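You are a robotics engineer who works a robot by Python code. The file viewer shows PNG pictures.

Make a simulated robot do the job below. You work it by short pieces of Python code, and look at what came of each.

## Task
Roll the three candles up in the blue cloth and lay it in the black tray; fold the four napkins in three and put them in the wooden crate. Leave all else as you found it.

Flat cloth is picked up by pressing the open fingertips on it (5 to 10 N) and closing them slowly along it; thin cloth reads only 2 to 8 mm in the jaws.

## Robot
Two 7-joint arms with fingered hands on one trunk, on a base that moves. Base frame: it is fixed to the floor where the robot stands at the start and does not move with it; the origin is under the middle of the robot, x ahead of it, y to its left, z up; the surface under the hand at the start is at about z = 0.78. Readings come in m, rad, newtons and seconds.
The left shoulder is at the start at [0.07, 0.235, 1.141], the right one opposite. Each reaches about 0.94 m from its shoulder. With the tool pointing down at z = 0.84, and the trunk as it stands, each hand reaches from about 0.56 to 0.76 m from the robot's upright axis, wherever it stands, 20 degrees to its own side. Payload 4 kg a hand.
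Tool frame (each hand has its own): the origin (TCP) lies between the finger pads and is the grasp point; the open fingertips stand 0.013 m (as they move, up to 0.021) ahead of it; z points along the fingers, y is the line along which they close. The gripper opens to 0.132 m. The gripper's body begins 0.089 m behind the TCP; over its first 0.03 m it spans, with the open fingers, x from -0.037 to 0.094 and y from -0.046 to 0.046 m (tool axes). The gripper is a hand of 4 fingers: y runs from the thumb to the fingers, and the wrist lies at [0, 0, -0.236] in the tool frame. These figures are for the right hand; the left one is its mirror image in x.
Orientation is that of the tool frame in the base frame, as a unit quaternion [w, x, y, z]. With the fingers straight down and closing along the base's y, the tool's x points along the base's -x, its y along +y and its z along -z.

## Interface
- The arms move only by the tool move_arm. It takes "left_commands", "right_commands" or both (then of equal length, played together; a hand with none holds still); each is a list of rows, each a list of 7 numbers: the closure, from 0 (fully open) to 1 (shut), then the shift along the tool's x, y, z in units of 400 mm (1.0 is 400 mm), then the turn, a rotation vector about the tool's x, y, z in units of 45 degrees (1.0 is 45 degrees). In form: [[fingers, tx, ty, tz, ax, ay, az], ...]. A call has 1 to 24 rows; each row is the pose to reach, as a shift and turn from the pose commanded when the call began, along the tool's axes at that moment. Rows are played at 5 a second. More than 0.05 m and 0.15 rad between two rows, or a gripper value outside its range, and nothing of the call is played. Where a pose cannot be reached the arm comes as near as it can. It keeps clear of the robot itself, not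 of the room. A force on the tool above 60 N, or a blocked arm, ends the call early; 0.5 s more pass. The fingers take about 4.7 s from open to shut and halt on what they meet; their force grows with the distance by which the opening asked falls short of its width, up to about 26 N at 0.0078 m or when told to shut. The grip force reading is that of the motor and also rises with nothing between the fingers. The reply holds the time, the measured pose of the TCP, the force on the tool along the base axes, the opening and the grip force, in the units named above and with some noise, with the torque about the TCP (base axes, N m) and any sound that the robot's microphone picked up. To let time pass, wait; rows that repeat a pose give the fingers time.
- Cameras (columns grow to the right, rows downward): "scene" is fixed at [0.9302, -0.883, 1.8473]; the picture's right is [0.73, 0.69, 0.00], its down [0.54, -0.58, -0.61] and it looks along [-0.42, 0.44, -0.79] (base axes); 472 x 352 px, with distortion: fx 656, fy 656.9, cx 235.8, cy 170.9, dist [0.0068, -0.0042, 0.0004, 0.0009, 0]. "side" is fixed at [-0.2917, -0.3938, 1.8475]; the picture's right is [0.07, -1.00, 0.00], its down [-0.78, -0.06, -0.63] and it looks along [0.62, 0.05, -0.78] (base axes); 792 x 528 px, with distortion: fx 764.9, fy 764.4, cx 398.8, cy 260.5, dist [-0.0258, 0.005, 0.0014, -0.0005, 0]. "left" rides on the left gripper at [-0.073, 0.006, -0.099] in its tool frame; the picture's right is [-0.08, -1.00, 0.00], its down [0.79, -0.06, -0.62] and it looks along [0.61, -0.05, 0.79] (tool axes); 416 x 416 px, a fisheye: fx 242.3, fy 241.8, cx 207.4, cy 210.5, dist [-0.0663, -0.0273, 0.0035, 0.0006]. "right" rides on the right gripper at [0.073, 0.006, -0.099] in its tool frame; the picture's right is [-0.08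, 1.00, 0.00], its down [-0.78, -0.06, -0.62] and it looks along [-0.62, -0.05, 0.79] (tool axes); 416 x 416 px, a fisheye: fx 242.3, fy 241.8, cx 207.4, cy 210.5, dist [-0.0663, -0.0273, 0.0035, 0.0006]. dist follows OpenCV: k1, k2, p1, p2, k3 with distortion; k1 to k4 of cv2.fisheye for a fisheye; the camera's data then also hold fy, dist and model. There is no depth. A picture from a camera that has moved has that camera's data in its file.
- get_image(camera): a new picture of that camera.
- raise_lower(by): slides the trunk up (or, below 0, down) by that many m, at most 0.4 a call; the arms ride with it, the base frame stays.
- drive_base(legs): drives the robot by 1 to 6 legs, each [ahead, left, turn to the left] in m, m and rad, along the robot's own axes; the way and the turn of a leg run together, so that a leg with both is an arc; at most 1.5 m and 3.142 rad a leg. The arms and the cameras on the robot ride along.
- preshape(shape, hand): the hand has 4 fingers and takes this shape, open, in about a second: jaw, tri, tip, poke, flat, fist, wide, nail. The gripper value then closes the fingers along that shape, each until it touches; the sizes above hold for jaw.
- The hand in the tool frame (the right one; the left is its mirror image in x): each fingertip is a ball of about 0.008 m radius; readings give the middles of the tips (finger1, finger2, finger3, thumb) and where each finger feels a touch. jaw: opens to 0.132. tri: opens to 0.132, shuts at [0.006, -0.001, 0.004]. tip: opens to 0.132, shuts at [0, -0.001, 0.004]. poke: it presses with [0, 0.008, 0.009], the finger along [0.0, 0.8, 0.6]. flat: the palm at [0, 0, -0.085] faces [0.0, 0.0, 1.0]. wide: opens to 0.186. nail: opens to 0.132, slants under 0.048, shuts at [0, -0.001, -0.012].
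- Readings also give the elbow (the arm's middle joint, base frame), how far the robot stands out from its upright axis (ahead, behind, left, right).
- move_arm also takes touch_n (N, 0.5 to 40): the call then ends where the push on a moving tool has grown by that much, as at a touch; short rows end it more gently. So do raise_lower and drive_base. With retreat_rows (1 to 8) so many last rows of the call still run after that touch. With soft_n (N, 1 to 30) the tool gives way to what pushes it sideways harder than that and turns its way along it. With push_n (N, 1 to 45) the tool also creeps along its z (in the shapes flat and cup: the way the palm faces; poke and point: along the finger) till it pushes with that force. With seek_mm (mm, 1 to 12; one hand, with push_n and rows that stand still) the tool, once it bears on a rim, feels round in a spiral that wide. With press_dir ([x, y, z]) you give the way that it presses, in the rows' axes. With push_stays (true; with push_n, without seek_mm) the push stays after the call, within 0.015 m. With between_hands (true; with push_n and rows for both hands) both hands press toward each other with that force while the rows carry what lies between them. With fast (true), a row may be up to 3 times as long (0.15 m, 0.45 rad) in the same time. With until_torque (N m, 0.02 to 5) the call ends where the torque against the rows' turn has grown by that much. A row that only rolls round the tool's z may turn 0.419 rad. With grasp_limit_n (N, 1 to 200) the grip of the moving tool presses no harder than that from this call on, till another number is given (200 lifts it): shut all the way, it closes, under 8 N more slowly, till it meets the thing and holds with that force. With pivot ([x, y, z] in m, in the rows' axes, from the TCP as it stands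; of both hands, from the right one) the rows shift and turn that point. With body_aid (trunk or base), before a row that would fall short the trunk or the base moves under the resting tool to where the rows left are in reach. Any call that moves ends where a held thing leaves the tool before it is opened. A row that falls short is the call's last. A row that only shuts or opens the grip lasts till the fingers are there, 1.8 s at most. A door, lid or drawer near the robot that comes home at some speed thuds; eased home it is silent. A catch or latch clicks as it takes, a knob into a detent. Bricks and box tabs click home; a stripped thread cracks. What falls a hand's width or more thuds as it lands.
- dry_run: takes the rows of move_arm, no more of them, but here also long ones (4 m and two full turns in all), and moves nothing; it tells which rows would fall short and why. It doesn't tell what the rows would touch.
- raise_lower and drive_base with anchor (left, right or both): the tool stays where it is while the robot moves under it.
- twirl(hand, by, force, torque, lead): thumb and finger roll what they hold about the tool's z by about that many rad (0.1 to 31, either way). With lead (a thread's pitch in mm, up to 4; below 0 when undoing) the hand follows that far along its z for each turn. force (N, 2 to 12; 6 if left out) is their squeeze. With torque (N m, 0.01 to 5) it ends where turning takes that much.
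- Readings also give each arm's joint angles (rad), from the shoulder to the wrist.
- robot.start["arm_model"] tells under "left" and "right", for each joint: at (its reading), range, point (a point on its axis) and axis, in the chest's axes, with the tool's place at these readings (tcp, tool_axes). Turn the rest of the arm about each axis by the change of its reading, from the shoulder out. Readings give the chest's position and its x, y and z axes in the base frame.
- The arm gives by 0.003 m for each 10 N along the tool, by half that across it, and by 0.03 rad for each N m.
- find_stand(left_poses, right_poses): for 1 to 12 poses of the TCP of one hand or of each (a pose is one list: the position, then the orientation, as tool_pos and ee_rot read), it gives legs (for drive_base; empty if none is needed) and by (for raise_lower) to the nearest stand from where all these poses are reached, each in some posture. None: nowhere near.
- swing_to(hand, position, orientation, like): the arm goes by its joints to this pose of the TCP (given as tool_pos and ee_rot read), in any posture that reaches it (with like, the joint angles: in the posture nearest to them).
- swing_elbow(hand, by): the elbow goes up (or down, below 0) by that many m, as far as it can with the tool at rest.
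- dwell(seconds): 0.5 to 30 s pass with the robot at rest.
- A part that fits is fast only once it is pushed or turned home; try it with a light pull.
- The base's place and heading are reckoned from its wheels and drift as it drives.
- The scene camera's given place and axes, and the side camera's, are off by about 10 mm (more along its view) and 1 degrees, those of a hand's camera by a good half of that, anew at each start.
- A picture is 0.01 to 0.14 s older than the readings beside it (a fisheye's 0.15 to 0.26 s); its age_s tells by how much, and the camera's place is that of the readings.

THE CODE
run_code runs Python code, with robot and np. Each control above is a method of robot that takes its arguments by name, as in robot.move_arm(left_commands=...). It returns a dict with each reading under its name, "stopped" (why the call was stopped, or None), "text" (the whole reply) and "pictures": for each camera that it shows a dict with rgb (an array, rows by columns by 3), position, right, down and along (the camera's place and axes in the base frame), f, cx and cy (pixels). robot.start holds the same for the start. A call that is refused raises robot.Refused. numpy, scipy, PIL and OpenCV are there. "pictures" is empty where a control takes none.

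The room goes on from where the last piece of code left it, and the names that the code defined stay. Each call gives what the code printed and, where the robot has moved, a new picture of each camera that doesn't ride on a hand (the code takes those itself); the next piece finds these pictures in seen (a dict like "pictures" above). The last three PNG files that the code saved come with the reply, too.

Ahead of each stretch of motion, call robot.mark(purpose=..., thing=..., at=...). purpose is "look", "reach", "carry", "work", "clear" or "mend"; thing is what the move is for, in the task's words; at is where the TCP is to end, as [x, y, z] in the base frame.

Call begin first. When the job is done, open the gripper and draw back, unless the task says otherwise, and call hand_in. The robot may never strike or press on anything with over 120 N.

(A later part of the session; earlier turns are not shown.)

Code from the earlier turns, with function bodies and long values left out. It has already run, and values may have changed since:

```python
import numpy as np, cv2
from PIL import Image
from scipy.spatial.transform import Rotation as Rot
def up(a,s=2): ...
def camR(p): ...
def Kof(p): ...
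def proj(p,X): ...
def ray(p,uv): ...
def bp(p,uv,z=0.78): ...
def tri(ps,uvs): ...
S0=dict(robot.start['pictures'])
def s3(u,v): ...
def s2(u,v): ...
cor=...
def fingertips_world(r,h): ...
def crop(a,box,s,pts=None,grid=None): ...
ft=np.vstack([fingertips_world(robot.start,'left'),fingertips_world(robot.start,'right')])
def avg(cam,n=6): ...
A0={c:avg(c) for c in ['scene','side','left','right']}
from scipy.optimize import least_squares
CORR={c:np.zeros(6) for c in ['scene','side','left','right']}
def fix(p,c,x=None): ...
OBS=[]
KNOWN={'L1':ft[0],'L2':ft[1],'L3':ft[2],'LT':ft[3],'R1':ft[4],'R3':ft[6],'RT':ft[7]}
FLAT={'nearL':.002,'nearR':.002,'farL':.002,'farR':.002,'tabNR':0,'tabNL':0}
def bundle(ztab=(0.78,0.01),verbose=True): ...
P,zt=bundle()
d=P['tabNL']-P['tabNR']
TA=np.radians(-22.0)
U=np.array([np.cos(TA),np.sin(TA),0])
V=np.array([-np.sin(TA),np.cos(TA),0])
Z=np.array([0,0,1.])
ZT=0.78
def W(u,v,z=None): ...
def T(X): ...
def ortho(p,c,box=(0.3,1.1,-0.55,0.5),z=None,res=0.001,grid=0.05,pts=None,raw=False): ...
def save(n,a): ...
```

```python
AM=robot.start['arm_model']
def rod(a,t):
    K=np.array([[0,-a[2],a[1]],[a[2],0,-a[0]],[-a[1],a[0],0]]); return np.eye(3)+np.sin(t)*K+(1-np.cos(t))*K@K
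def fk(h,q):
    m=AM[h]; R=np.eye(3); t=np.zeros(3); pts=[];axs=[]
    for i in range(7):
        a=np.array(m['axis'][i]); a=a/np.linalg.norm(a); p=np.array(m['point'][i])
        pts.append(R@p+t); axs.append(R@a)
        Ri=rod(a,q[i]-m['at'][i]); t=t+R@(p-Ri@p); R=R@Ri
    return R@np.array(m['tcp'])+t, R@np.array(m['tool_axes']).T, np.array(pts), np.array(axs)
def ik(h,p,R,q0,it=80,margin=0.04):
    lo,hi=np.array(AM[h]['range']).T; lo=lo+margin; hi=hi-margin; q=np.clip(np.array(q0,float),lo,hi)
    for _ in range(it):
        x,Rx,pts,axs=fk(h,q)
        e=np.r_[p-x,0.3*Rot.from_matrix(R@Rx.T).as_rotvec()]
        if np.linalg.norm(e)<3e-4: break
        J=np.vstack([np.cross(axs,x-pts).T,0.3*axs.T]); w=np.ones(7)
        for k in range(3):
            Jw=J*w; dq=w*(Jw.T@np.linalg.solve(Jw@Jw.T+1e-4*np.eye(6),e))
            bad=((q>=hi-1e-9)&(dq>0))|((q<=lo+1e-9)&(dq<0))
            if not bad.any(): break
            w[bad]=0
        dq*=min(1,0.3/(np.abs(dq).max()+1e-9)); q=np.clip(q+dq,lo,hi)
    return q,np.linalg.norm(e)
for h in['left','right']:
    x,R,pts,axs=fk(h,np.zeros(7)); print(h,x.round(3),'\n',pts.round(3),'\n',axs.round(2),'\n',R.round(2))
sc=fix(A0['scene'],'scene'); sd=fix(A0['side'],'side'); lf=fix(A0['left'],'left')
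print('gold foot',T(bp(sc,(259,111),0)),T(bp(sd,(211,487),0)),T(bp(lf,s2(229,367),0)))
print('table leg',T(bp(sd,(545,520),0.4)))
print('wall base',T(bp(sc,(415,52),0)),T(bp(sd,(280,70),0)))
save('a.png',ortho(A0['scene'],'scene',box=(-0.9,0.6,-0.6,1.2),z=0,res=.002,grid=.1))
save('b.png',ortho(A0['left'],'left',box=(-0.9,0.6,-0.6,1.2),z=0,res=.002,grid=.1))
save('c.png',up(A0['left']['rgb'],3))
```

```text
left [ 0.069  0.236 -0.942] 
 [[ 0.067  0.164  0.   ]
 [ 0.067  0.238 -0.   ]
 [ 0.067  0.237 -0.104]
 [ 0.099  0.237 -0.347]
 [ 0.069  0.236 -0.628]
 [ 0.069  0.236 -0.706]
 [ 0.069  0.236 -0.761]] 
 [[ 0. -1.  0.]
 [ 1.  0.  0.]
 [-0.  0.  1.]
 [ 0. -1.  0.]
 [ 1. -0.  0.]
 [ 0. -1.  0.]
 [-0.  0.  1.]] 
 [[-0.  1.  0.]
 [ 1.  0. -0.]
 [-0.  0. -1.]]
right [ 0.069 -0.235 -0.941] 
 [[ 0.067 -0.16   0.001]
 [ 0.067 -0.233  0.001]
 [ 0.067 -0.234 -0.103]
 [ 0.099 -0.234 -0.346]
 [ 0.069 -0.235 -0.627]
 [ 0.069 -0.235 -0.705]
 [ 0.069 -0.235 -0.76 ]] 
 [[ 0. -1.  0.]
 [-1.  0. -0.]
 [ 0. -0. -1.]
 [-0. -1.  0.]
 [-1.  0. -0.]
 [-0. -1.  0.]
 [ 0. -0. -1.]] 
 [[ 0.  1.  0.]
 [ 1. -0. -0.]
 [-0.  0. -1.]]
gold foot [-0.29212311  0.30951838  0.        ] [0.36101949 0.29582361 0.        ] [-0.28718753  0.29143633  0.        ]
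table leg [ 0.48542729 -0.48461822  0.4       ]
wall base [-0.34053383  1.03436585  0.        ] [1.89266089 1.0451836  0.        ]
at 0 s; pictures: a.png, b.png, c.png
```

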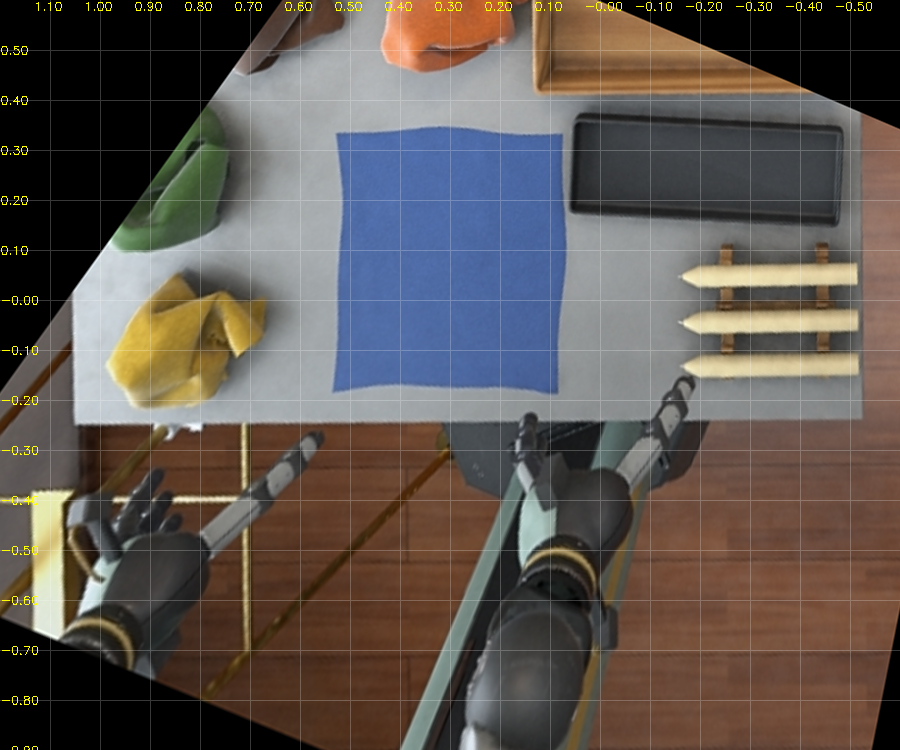

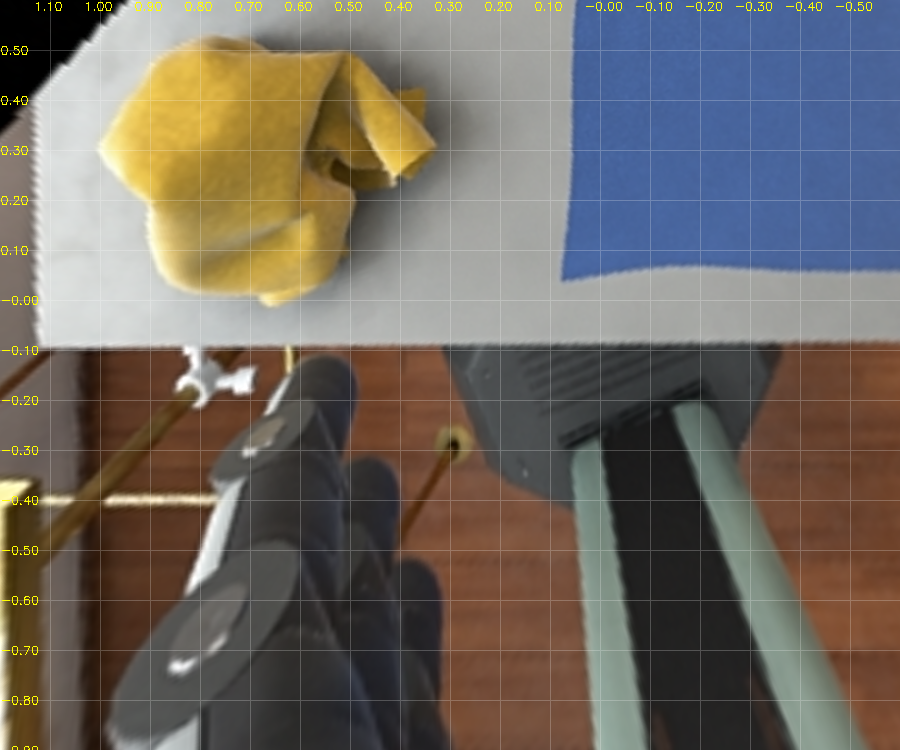

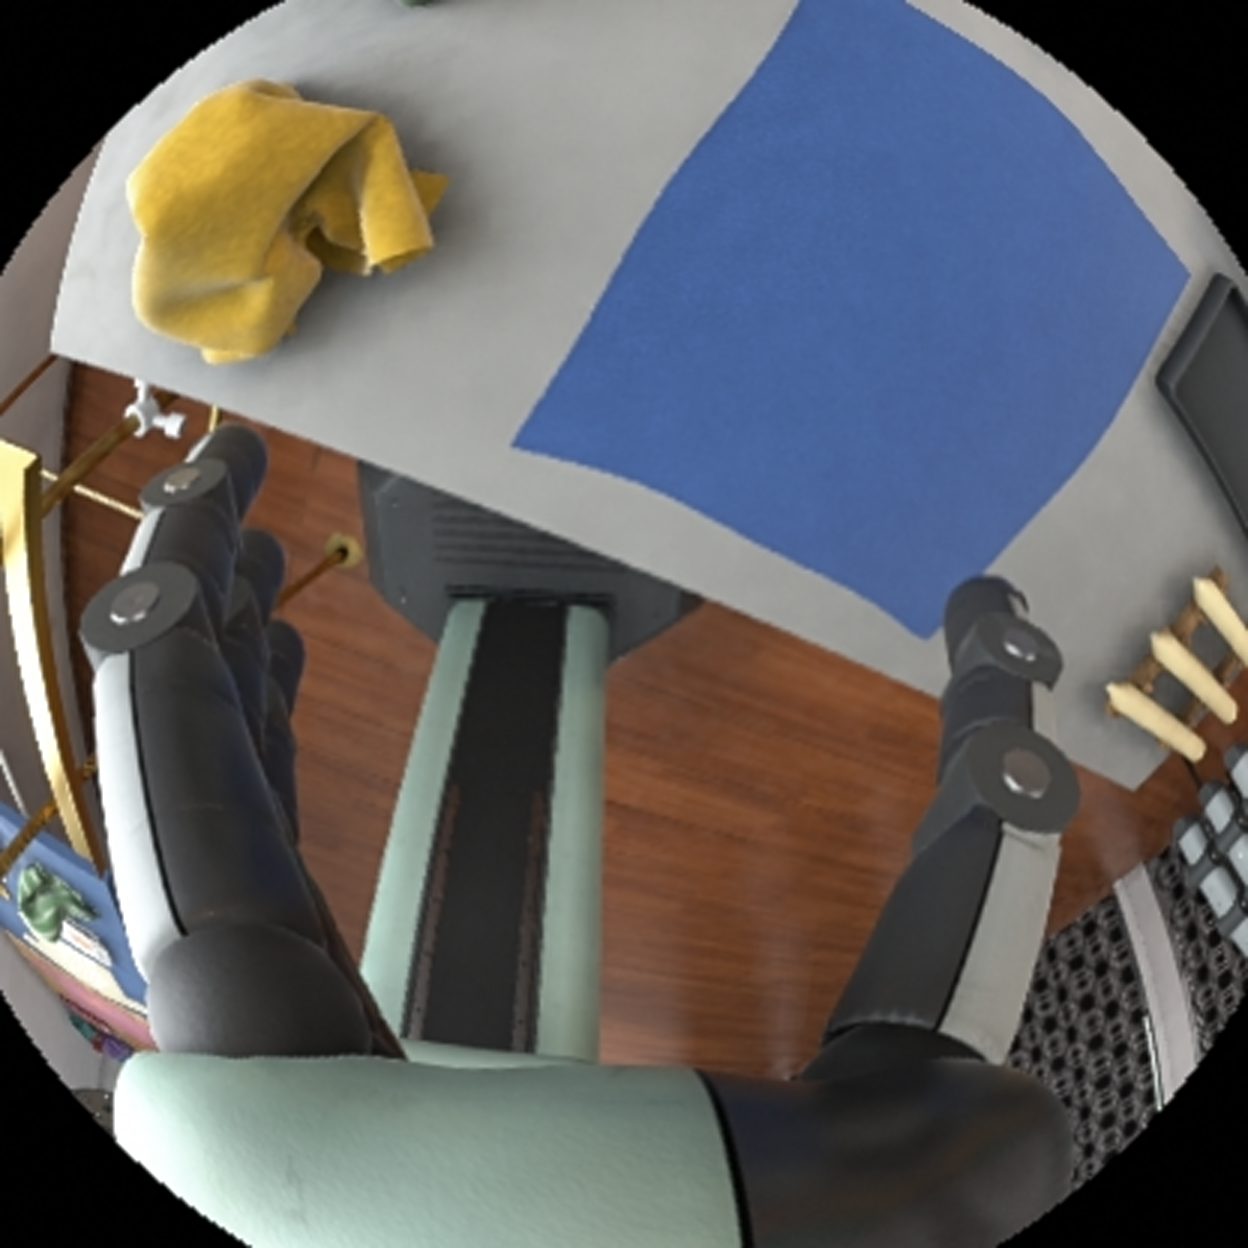

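```python
a=crop(A0['scene']['rgb'],(280,0,472,110),7,grid=10); save('a.png',a)
save('b.png',crop(A0['left']['rgb'],(0,100,130,360),5,grid=10))
for name,(u,v) in {'rear':(-.29,.30),'front':(.361,.296)}.items():
    zs=np.arange(0,1.6,.2); X=np.array([W(u,v,z) for z in zs])
    print(name,'scene',proj(sc,X).round(0).tolist(),'\n left',proj(lf,X).round(0).tolist(),'\n side',proj(sd,X).round(0).tolist())
save('c.png',crop(A0['side']['rgb'],(0,250,330,528),4,grid=20))
```

```text
rear scene [[257.0, 112.0], [259.0, 74.0], [262.0, 30.0], [265.0, -21.0], [269.0, -81.0], [273.0, -152.0], [279.0, -238.0], [286.0, -345.0]] 
 left [[113.0, 183.0], [101.0, 205.0], [87.0, 232.0], [72.0, 266.0], [57.0, 308.0], [46.0, 353.0], [42.0, 395.0], [242507.0, 427.0]] 
 side [[27.0, 757.0], [-14.0, 744.0], [-65.0, 727.0], [-131.0, 705.0], [-217.0, 676.0], [-337.0, 635.0], [-515.0, 576.0], [-812.0, 479.0]]
front scene [[340.0, 251.0], [349.0, 218.0], [360.0, 178.0], [374.0, 130.0], [390.0, 72.0], [411.0, 0.0], [437.0, -91.0], [471.0, -213.0]] 
 left [[155.0, 74.0], [144.0, 79.0], [127.0, 87.0], [100.0, 103.0], [52.0, 136.0], [-26.0, 224.0], [242507.0, 358.0], [242507.0, 469.0]] 
 side [[211.0, 487.0], [194.0, 452.0], [174.0, 411.0], [150.0, 361.0], [121.0, 299.0], [83.0, 220.0], [34.0, 117.0], [-31.0, -22.0]]
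at 0 s; pictures: a.png, b.png, c.png
```

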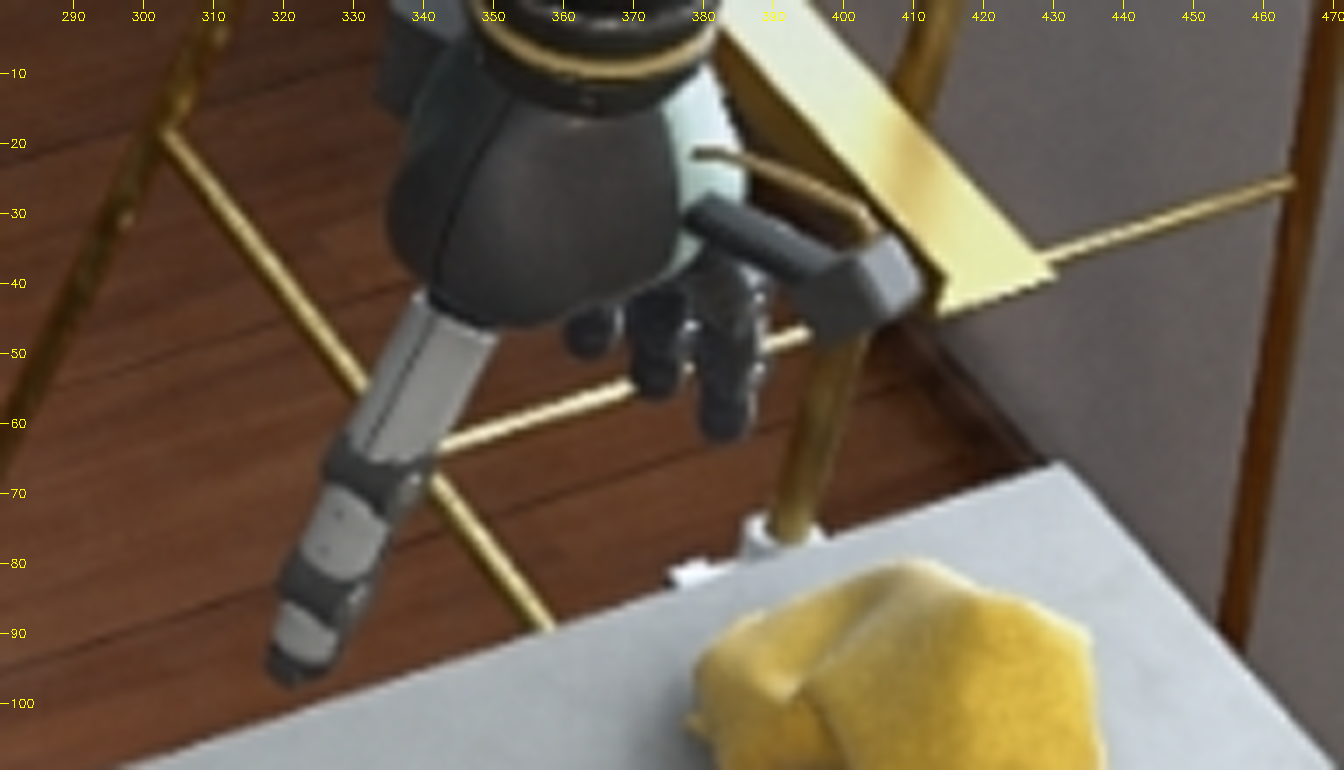

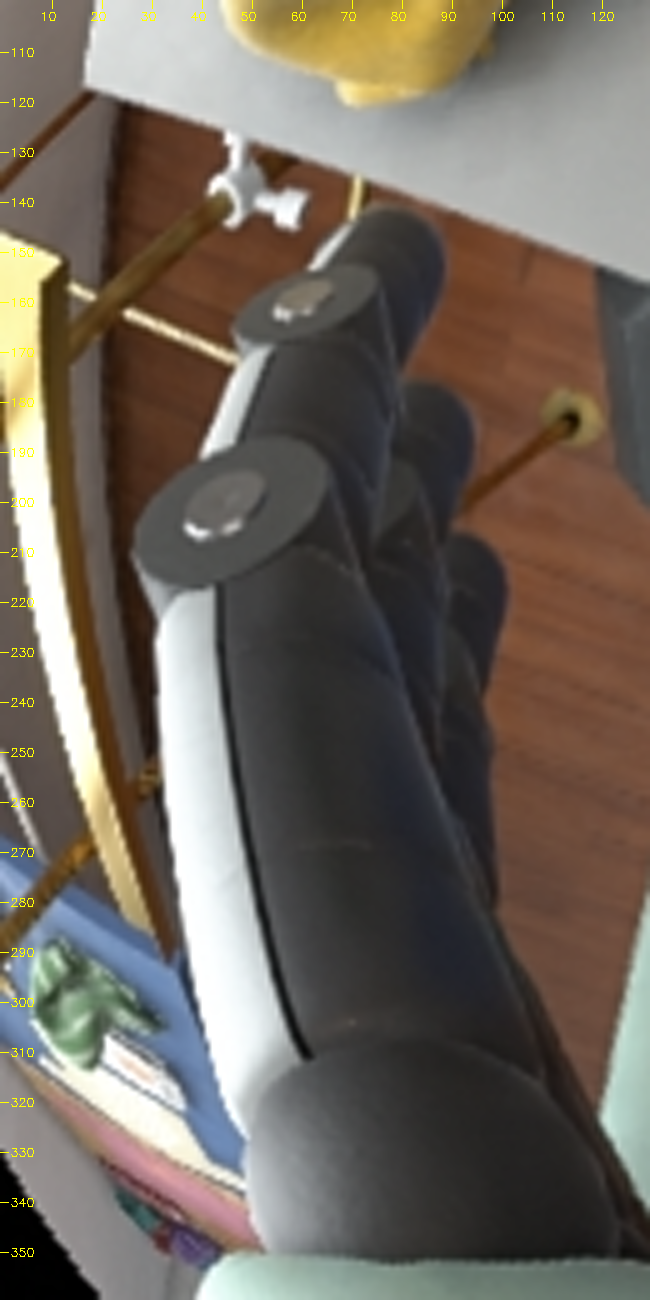

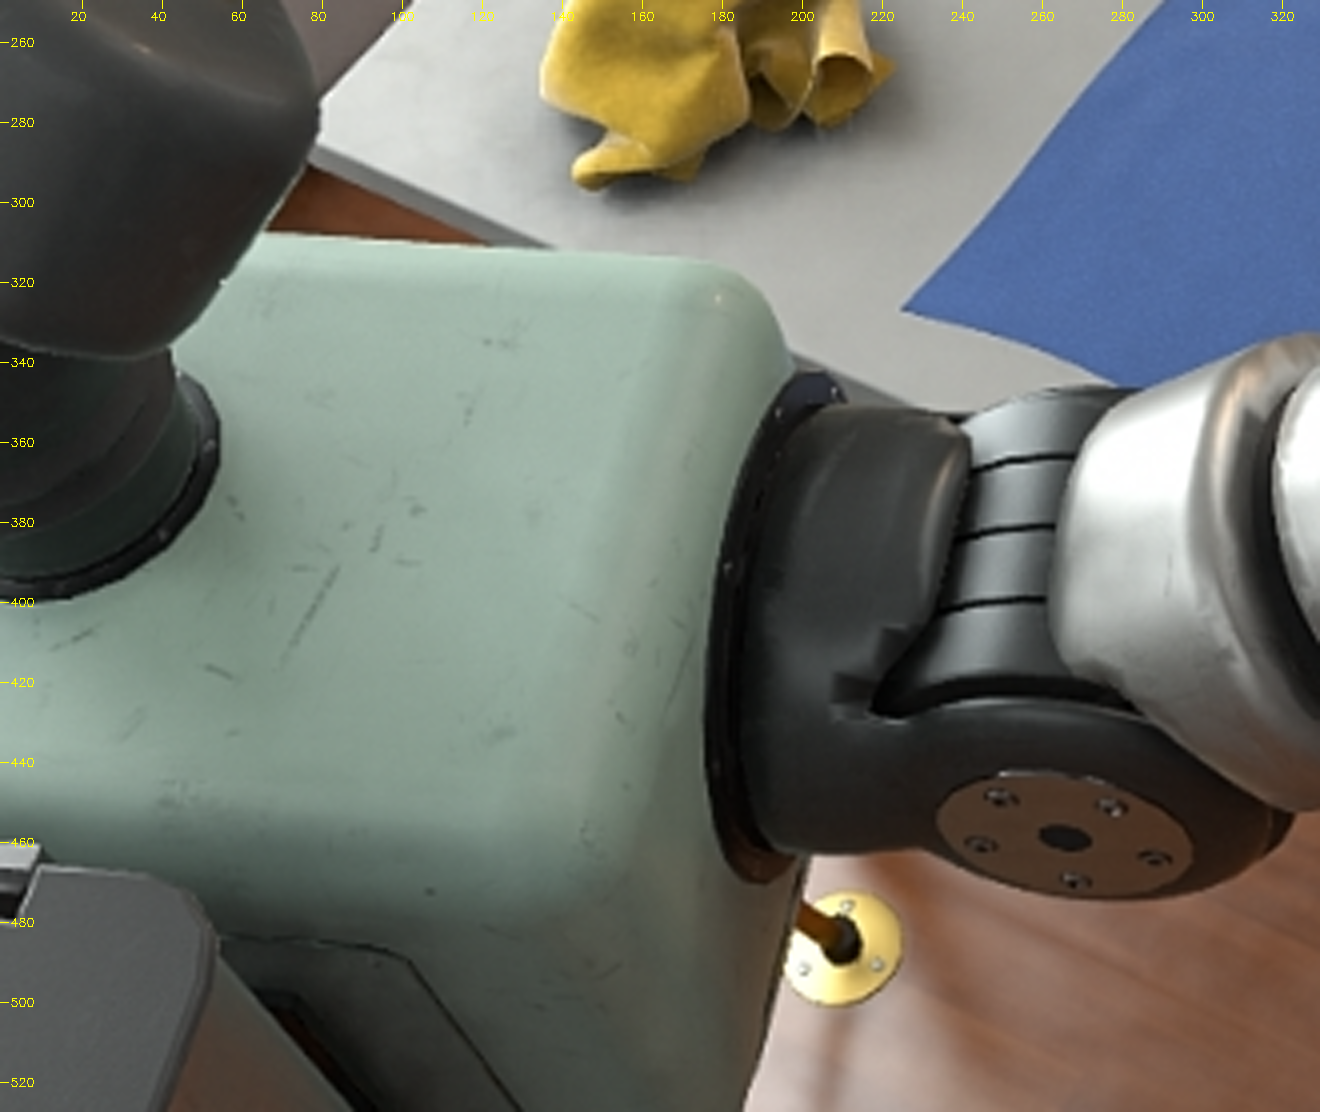

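```python
for n,a,b in [('knob',(391,77),(46,139)),('ledge front low',(413,44),(13,152)),('ledge front top',(414,39),(8,156))]:
    X,e=tri([sc,lf],[a,b]); print(n,T(X).round(3),e)
def Rtool(yaw,tilt=0,roll=0):
    # yaw: angle (deg, table frame) of tool y from +u; z down, then tilt about tool x, then roll about tool y
    a=TA+np.radians(yaw); y=np.array([np.cos(a),np.sin(a),0]); z=-Z; x=np.cross(y,z)
    return np.array([x,y,z]).T@Rot.from_euler('XY',[tilt,roll],degrees=True).as_matrix()
rng=np.random.default_rng(0)
Rb=Rot.from_euler('z',TA).as_matrix()
def reach(h,u,v,z,R,cz,bu=0,bv=0,n=5):
    p=np.array([u-bu,v-bv,z-cz]); Rl=Rb.T@R
    q0=np.array(robot.start[h+'_joint angles'])
    seeds=[q0,np.array([1.3,1.3,-1.2 if h=='left' else 1.2,1.5,0,0,0])]
    lo,hi=np.array(AM[h]['range']).T
    for k in range(n):
        s=seeds[k] if k<2 else rng.uniform(lo,hi)
        q,e=ik(h,p,Rl,s,it=50)
        if e<1e-3: return q
    return None
import time; t=time.time()
for cz in [1.14,1.30,1.42]:
    print('cz',cz)
    for u in np.arange(0.85,0.24,-0.1):
        print('%.2f'%u,' '.join('#' if reach('right',u,v,0.80,Rtool(0),cz,n=3) is not None else '.' for v in np.arange(0.3,-0.51,-0.1)))
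print(time.time()-t)
```

```text
knob [0.242 0.412 0.632] [0.0005, 0.0005]
ledge front low [0.288 0.408 0.784] [0.001, 0.001]
ledge front top [0.306 0.389 0.82 ] [0.0009, 0.0009]
cz 1.14
0.85 . . . . . . . . .
0.75 . . . . . . . . .
0.65 . . . . . . # # .
0.55 . . . # . . # # #
0.45 . . . . . # # # #
0.35 . . . . . . # # #
0.25 . . . . . . . . #
cz 1.3
0.85 . . . . . . . . .
0.75 . . . . . . . . .
0.65 . . . . # . . . .
0.55 . . . # # . # . #
0.45 . . . . . # # # #
0.35 . . . . # . . # #
0.25 . . . # . . . # #
cz 1.42
0.85 . . . . . . . . .
0.75 . . . . . . . . .
0.65 . . . . . # . . .
0.55 . . . . . . # . .
0.45 . . # # . . . . .
0.35 . # . . # . . # #
0.25 . # # . . # # # #
7.784852027893066
at 0 s; pictures: none, as the robot has not moved
```

```python
SEEDS=[np.array(s,float) for s in [[.6,.2,0,1.0,0,-1.5,0],[.8,.7,.5,1.2,.5,-1.3,0],[.8,.7,-.5,1.2,-.5,-1.3,0],[0,.2,0,1.6,0,-1.5,0],[.5,1.5,0,1.5,-1.2,0,0],[1.5,.5,-1.2,1.3,-1.2,0,0],[-.03,2.2,.08,2.1,-1.2,.5,.7],[2.2,-.07,-1.9,1.5,-1.2,.66,-1.5]]]
def reach(h,u,v,z,R,cz,bu=0,bv=0,allq=False):
    p=np.array([u-bu,v-bv,z-cz]); Rl=Rb.T@R; out=[]
    sh=np.array([.067,.235 if h=='left' else -.235,0])
    if np.linalg.norm(p-0.236*Rl[:,2]-sh)>0.71: return None
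    for s in SEEDS:
        q,e=ik(h,p,Rl,s,it=40)
        if e<1e-3:
            if not allq: return q
            out.append(q)
    return out or None
for cz in [1.14,1.22,1.30,1.38,1.46]:
    print('cz',cz)
    for u in np.arange(0.75,0.24,-0.1):
        print('%.2f'%u,' '.join('#' if reach('right',u,v,0.79,Rtool(0),cz) is not None else '.' for v in np.arange(0.3,-0.51,-0.1)))
```

```text
cz 1.14
0.75 . . . . # # # . .
0.65 . . . # # # # # #
0.55 . . # # # # # # #
0.45 . . # # . # # # #
0.35 . . # # # . # # #
0.25 . . # # . . . . #
cz 1.22
0.75 . . . . . . . . .
0.65 . . . # # # # # #
0.55 . . # # # # # # #
0.45 . . # # # # # # #
0.35 . # # # # # # # #
0.25 . . # # # . . # #
cz 1.3
0.75 . . . . . . . . .
0.65 . . . # # # # # #
0.55 . . # # # # # # #
0.45 . . # # # # # # #
0.35 . # # # # # # # #
0.25 . # # # # # # # #
cz 1.38
0.75 . . . . . . . . .
0.65 . . . . # # # # .
0.55 . . # # # # # # #
0.45 . . # # # # # # #
0.35 . # # # # # # # #
0.25 . # # # # # # # #
cz 1.46
0.75 . . . . . . . . .
0.65 . . . . . . . . .
0.55 . . . # # # # # #
0.45 . . # # # # # # #
0.35 . # # # # # # # #
0.25 . # # # # # # # #
at 0 s; pictures: none, as the robot has not moved
```

```python
def best_post(h,u,v,z,R,cz,bu,bv):
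    qs=reach(h,u,v,z,R,cz,bu,bv,allq=True)
    if not qs: return None
    lo,hi=np.array(AM[h]['range']).T
    qs.sort(key=lambda q:-min((q-lo).min(),(hi-q).min()))
    q=qs[0]; el=fk(h,q)[2][3]+[bu,bv,cz]
    return round(min((q-lo).min(),(hi-q).min()),2),len(qs),el.round(2).tolist()
keys=[('right',.45,-.385,.8,0,0),('right',.42,-.125,.79,0,0),('left',.42,.085,.79,0,0),('right',.68,-.125,.79,0,0),('right',.67,-.32,.8,0,0),('right',.865,-.295,.8,0,-25),('right',.865,-.295,.8,0,25),('left',.85,.18,.82,0,25),('left',.85,.18,.82,0,-25),('left',.48,.25,.82,0,0),('left',.6,.1,1.1,0,0)]
print(Rtool(0,25)[:,2]@U)
for cz,bu in [(1.24,.10),(1.30,.10),(1.30,.15),(1.36,.15)]:
    print(cz,bu)
    for h,u,v,z,yaw,tl in keys:
        if Rtool(0,tl)[:,2]@U<-.01: continue
        print('  ',h,u,v,z,tl,best_post(h,u,v,z,Rtool(yaw,tl),cz,bu,-.03))
r=robot.dry_run(right_commands=[[0,0,0,0.2,0,0,0]]); print(r)
save('a.png',crop(A0['scene']['rgb'],(120,80,280,180),8,grid=10)); save('b.png',crop(A0['left']['rgb'],(100,140,250,240),8,grid=10))
```

```text
-0.42261826174069944
1.24 0.1
   right 0.45 -0.385 0.8 0 (np.float64(0.16), 3, [0.27, -0.59, 1.19])
   right 0.42 -0.125 0.79 0 (np.float64(0.14), 1, [0.51, -0.3, 1.31])
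   left 0.42 0.085 0.79 0 (np.float64(0.1), 1, [0.5, 0.27, 1.3])
   right 0.68 -0.125 0.79 0 (np.float64(0.21), 6, [0.51, -0.33, 1.19])
   right 0.67 -0.32 0.8 0 (np.float64(0.16), 6, [0.44, -0.47, 1.19])
   right 0.865 -0.295 0.8 -25 (np.float64(0.52), 6, [0.41, -0.3, 0.99])
   left 0.85 0.18 0.82 -25 (np.float64(0.46), 6, [0.4, 0.23, 0.98])
   left 0.48 0.25 0.82 0 (np.float64(0.1), 3, [0.36, 0.5, 1.2])
   left 0.6 0.1 1.1 0 (np.float64(0.14), 2, [0.42, 0.33, 1.44])
1.3 0.1
   right 0.45 -0.385 0.8 0 (np.float64(0.25), 5, [0.27, -0.58, 1.21])
   right 0.42 -0.125 0.79 0 (np.float64(0.16), 5, [0.11, -0.29, 0.96])
   left 0.42 0.085 0.79 0 (np.float64(0.16), 5, [0.1, 0.24, 0.96])
   right 0.68 -0.125 0.79 0 (np.float64(0.27), 6, [0.33, -0.22, 1.0])
   right 0.67 -0.32 0.8 0 (np.float64(0.21), 6, [0.32, -0.28, 0.99])
   right 0.865 -0.295 0.8 -25 (np.float64(0.69), 6, [0.44, -0.36, 1.11])
   left 0.85 0.18 0.82 -25 (np.float64(0.61), 6, [0.44, 0.3, 1.1])
   left 0.48 0.25 0.82 0 (np.float64(0.16), 5, [0.35, 0.49, 1.21])
   left 0.6 0.1 1.1 0 (np.float64(0.09), 2, [0.45, 0.34, 1.46])
1.3 0.15
   right 0.45 -0.385 0.8 0 (np.float64(0.33), 5, [0.3, -0.59, 1.23])
   right 0.42 -0.125 0.79 0 (np.float64(0.19), 5, [0.12, -0.32, 0.97])
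   left 0.42 0.085 0.79 0 (np.float64(0.2), 5, [0.11, 0.27, 0.97])
   right 0.68 -0.125 0.79 0 (np.float64(0.23), 6, [0.54, -0.35, 1.2])
   right 0.67 -0.32 0.8 0 (np.float64(0.19), 6, [0.46, -0.49, 1.2])
   right 0.865 -0.295 0.8 -25 (np.float64(0.59), 6, [0.45, -0.4, 1.08])
   left 0.85 0.18 0.82 -25 (np.float64(0.5), 6, [0.4, 0.24, 1.0])
   left 0.48 0.25 0.82 0 (np.float64(0.2), 5, [0.38, 0.5, 1.22])
   left 0.6 0.1 1.1 0 None
1.36 0.15
   right 0.45 -0.385 0.8 0 (np.float64(0.48), 6, [0.3, -0.58, 1.25])
   right 0.42 -0.125 0.79 0 (np.float64(0.36), 6, [0.12, -0.33, 1.03])
   left 0.42 0.085 0.79 0 (np.float64(0.37), 5, [0.11, 0.27, 1.03])
   right 0.68 -0.125 0.79 0 (np.float64(0.32), 6, [0.34, -0.23, 1.03])
   right 0.67 -0.32 0.8 0 (np.float64(0.32), 6, [0.31, -0.27, 1.03])
   right 0.865 -0.295 0.8 -25 (np.float64(0.78), 6, [0.45, -0.38, 1.12])
   left 0.85 0.18 0.82 -25 (np.float64(0.73), 6, [0.44, 0.31, 1.12])
   left 0.48 0.25 0.82 0 (np.float64(0.26), 5, [0.36, 0.49, 1.22])
   left 0.6 0.1 1.1 0 None
{'stopped': None, 'text': 'every row is in reach\nright fingertips at the last pose, as now bent (base frame): [[0.367, -0.357, 0.896], [0.39, -0.357, 0.896], [0.413, -0.357, 0.896], [0.391, -0.506, 0.898]]', 'every row is in reach': '', 'right fingertips at the last pose, as now bent (base frame)': [[0.367, -0.357, 0.896], [0.39, -0.357, 0.896], [0.413, -0.357, 0.896], [0.391, -0.506, 0.898]], 'pictures': {}}
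at 0 s; pictures: scene, side, a.png, b.png
```

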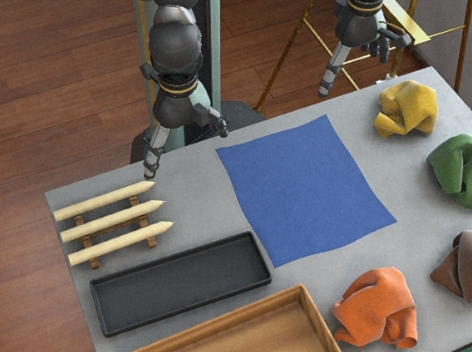

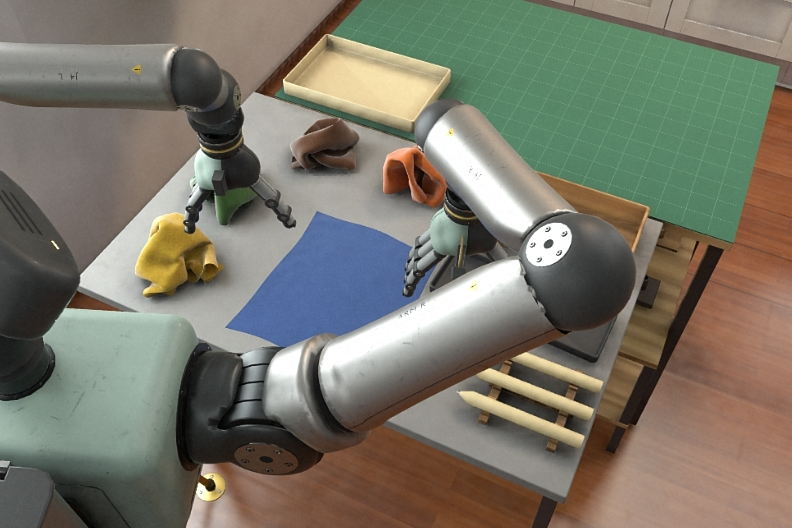

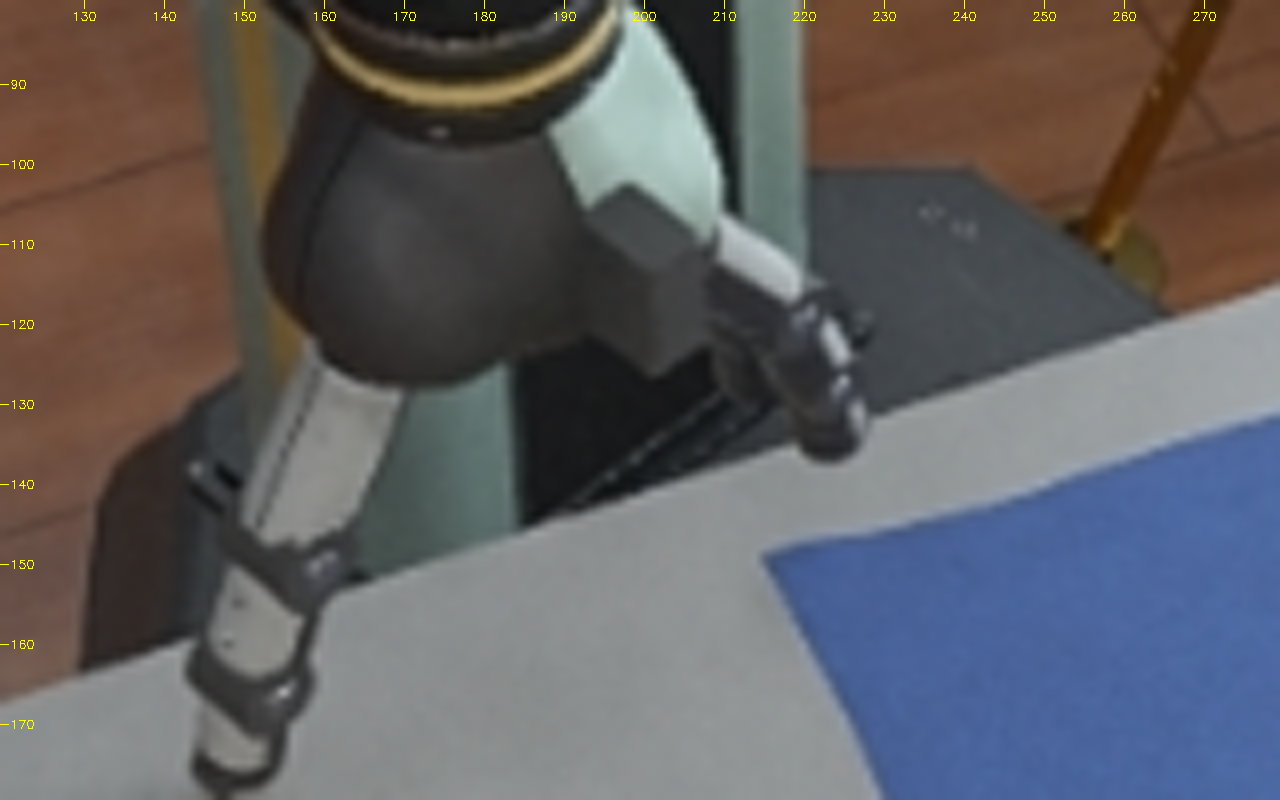

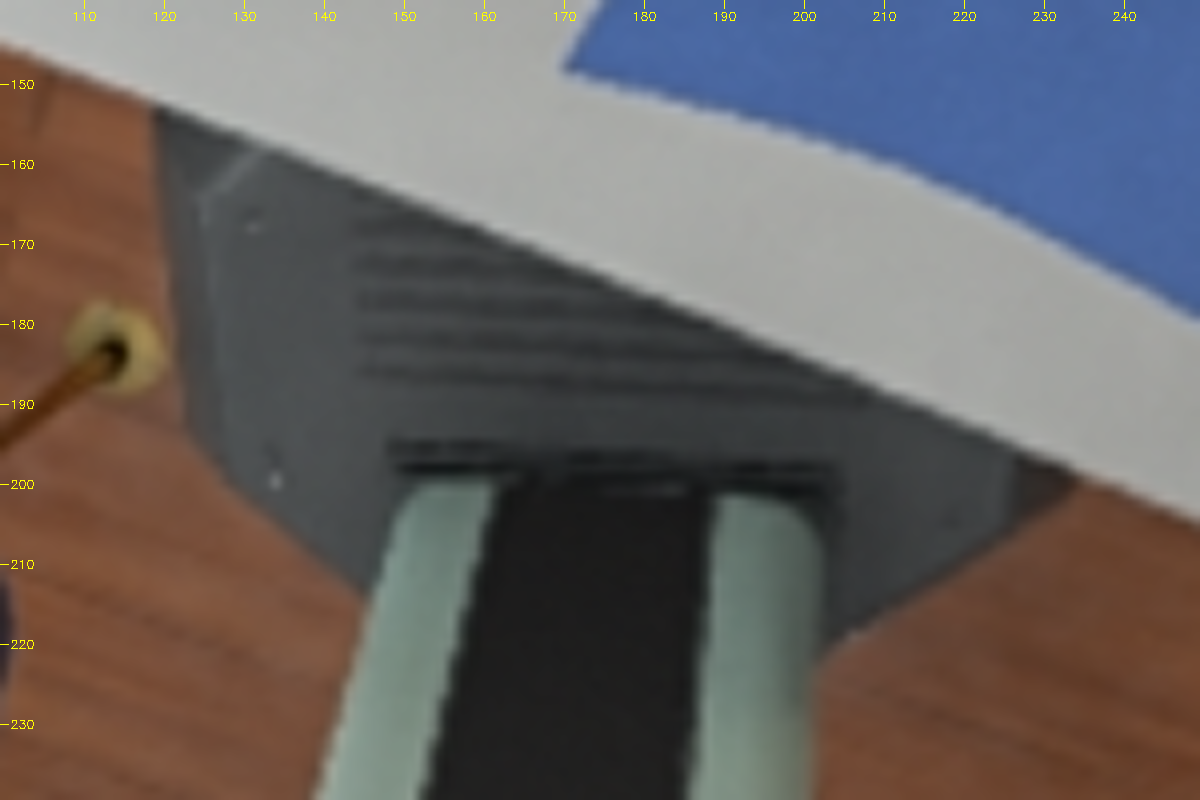

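```python
X,e=tri([sc,lf],[(241,101),(127.5,199.5)]); print('base corner',X.round(3),e)
def q2R(q): return Rot.from_quat([q[1],q[2],q[3],q[0]]).as_matrix()
def R2q(R):
    q=Rot.from_matrix(R).as_quat(); return [q[3],q[0],q[1],q[2]]
LAST=dict(robot.start); CMD={}; GR={'left':0.,'right':0.}; TIPLOG=[]
def upd(r,sync=True):
    global LAST
    LAST=r
    for h in('left','right'):
        if sync: CMD[h]=(np.array(r[h+'_tool_pos']),q2R(r[h+'_ee_rot']))
        TIPLOG.append((h,r.get(h+'_shape'),GR[h],r[h+'_grip_width'],r[h+'_fingertips']))
    return r
def st(r=None,hands=('left','right')):
    r=LAST if r is None else r
    print('t',r['time_s'],'stopped',r['stopped'],{k:r[k] for k in r if 'sound' in k or 'heard' in k or 'touch' in k})
    for h in hands:
        R=q2R(r[h+'_ee_rot'])
        print(' ',h,'T',T(np.array(r[h+'_tool_pos'])).round(4).tolist(),'y',T(R[:,1]).round(2).tolist(),'z',T(R[:,2]).round(2).tolist(),'F',T(np.array(r[h+'_contact_force'])).round(1).tolist(),'w',r[h+'_grip_width'],'gf',r[h+'_finger_force'],'elb',T(np.array(r[h+'_elbow'])).round(2).tolist(),'q',np.round(r[h+'_joint angles'],2).tolist())
robot.mark(purpose='reach',thing='candles',at=W(0.45,-0.385,0.95).tolist())
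r=upd(robot.raise_lower(by=0.19,anchor='both')); print(r['text'])
```

```text
base corner [-0.089  0.224  0.236] [0.0002, 0.0002]
time_s: 3.4
left_tool_pos: [0.475, -0.0928, 0.987]
left_ee_rot: [-0.003, -0.001, 1.0, -0.002]
left_contact_force: [0.0, 0.2, -0.3]
left_moment: [-0.04, 0.0, 0.0]
left_grip_width: 0.1318
left_finger_force: 0.2
left_shape: jaw
left_fingertips: [[-0.0228, 0.0741, 0.0052], [-0.0002, 0.0743, 0.0043], [0.0231, 0.0746, 0.0054], [0.0004, -0.0765, 0.0037]]
left_joint angles: [1.883, -0.127, -2.056, 1.538, -1.047, 0.328, -1.463]
left_elbow: [0.3989, 0.164, 1.4211]
right_tool_pos: [0.3905, -0.4324, 0.9795]
right_ee_rot: [0.003, -0.003, 1.0, -0.001]
right_contact_force: [0.1, 0.3, -0.1]
right_moment: [-0.04, 0.02, 0.01]
right_grip_width: 0.1318
right_finger_force: 0.1
right_shape: jaw
right_fingertips: [[0.0231, 0.0743, 0.0054], [0.0, 0.0733, 0.0051], [-0.0235, 0.0749, 0.0054], [-0.0001, -0.0743, 0.005]]
right_joint angles: [-0.524, 2.066, 0.077, 2.133, -0.929, 0.105, 0.749]
right_elbow: [0.1811, -0.5399, 1.4591]
trunk travel left (down, up): [-0.811, 0.129]
robot x, y, heading: [0.0002, 0.0022, 0.001]
stands out: [0.58, 0.29, 0.3, 0.63]
chest position: [0.0045, -0.0028, 1.3292]
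chest axes: [[1.0, 0.0, -0.0032], [0.0, 1.0, 0.0021], [0.0032, -0.0021, 1.0]]
at 3 s; pictures: scene, side
```

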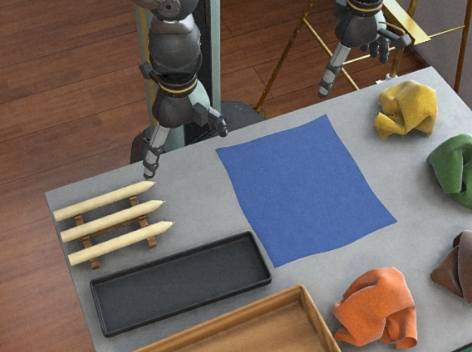

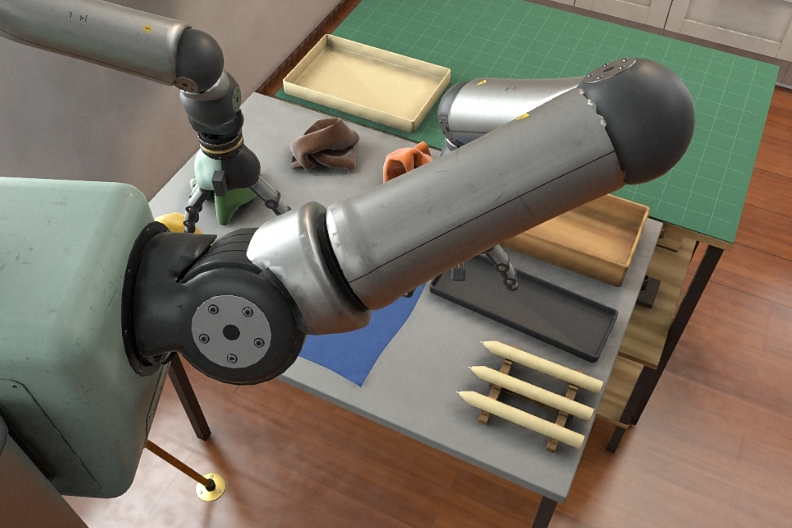

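```python
A1={c:avg(c) for c in ['scene','side','left','right']}
save('a.png',crop(A1['side']['rgb'],(420,180,670,470),4,grid=10))
save('b.png',crop(A1['scene']['rgb'],(40,165,350,352),4,grid=10))
save('c.png',crop(A1['side']['rgb'],(270,20,470,200),5,grid=10))
```

```text
at 3 s; pictures: a.png, b.png, c.png
```

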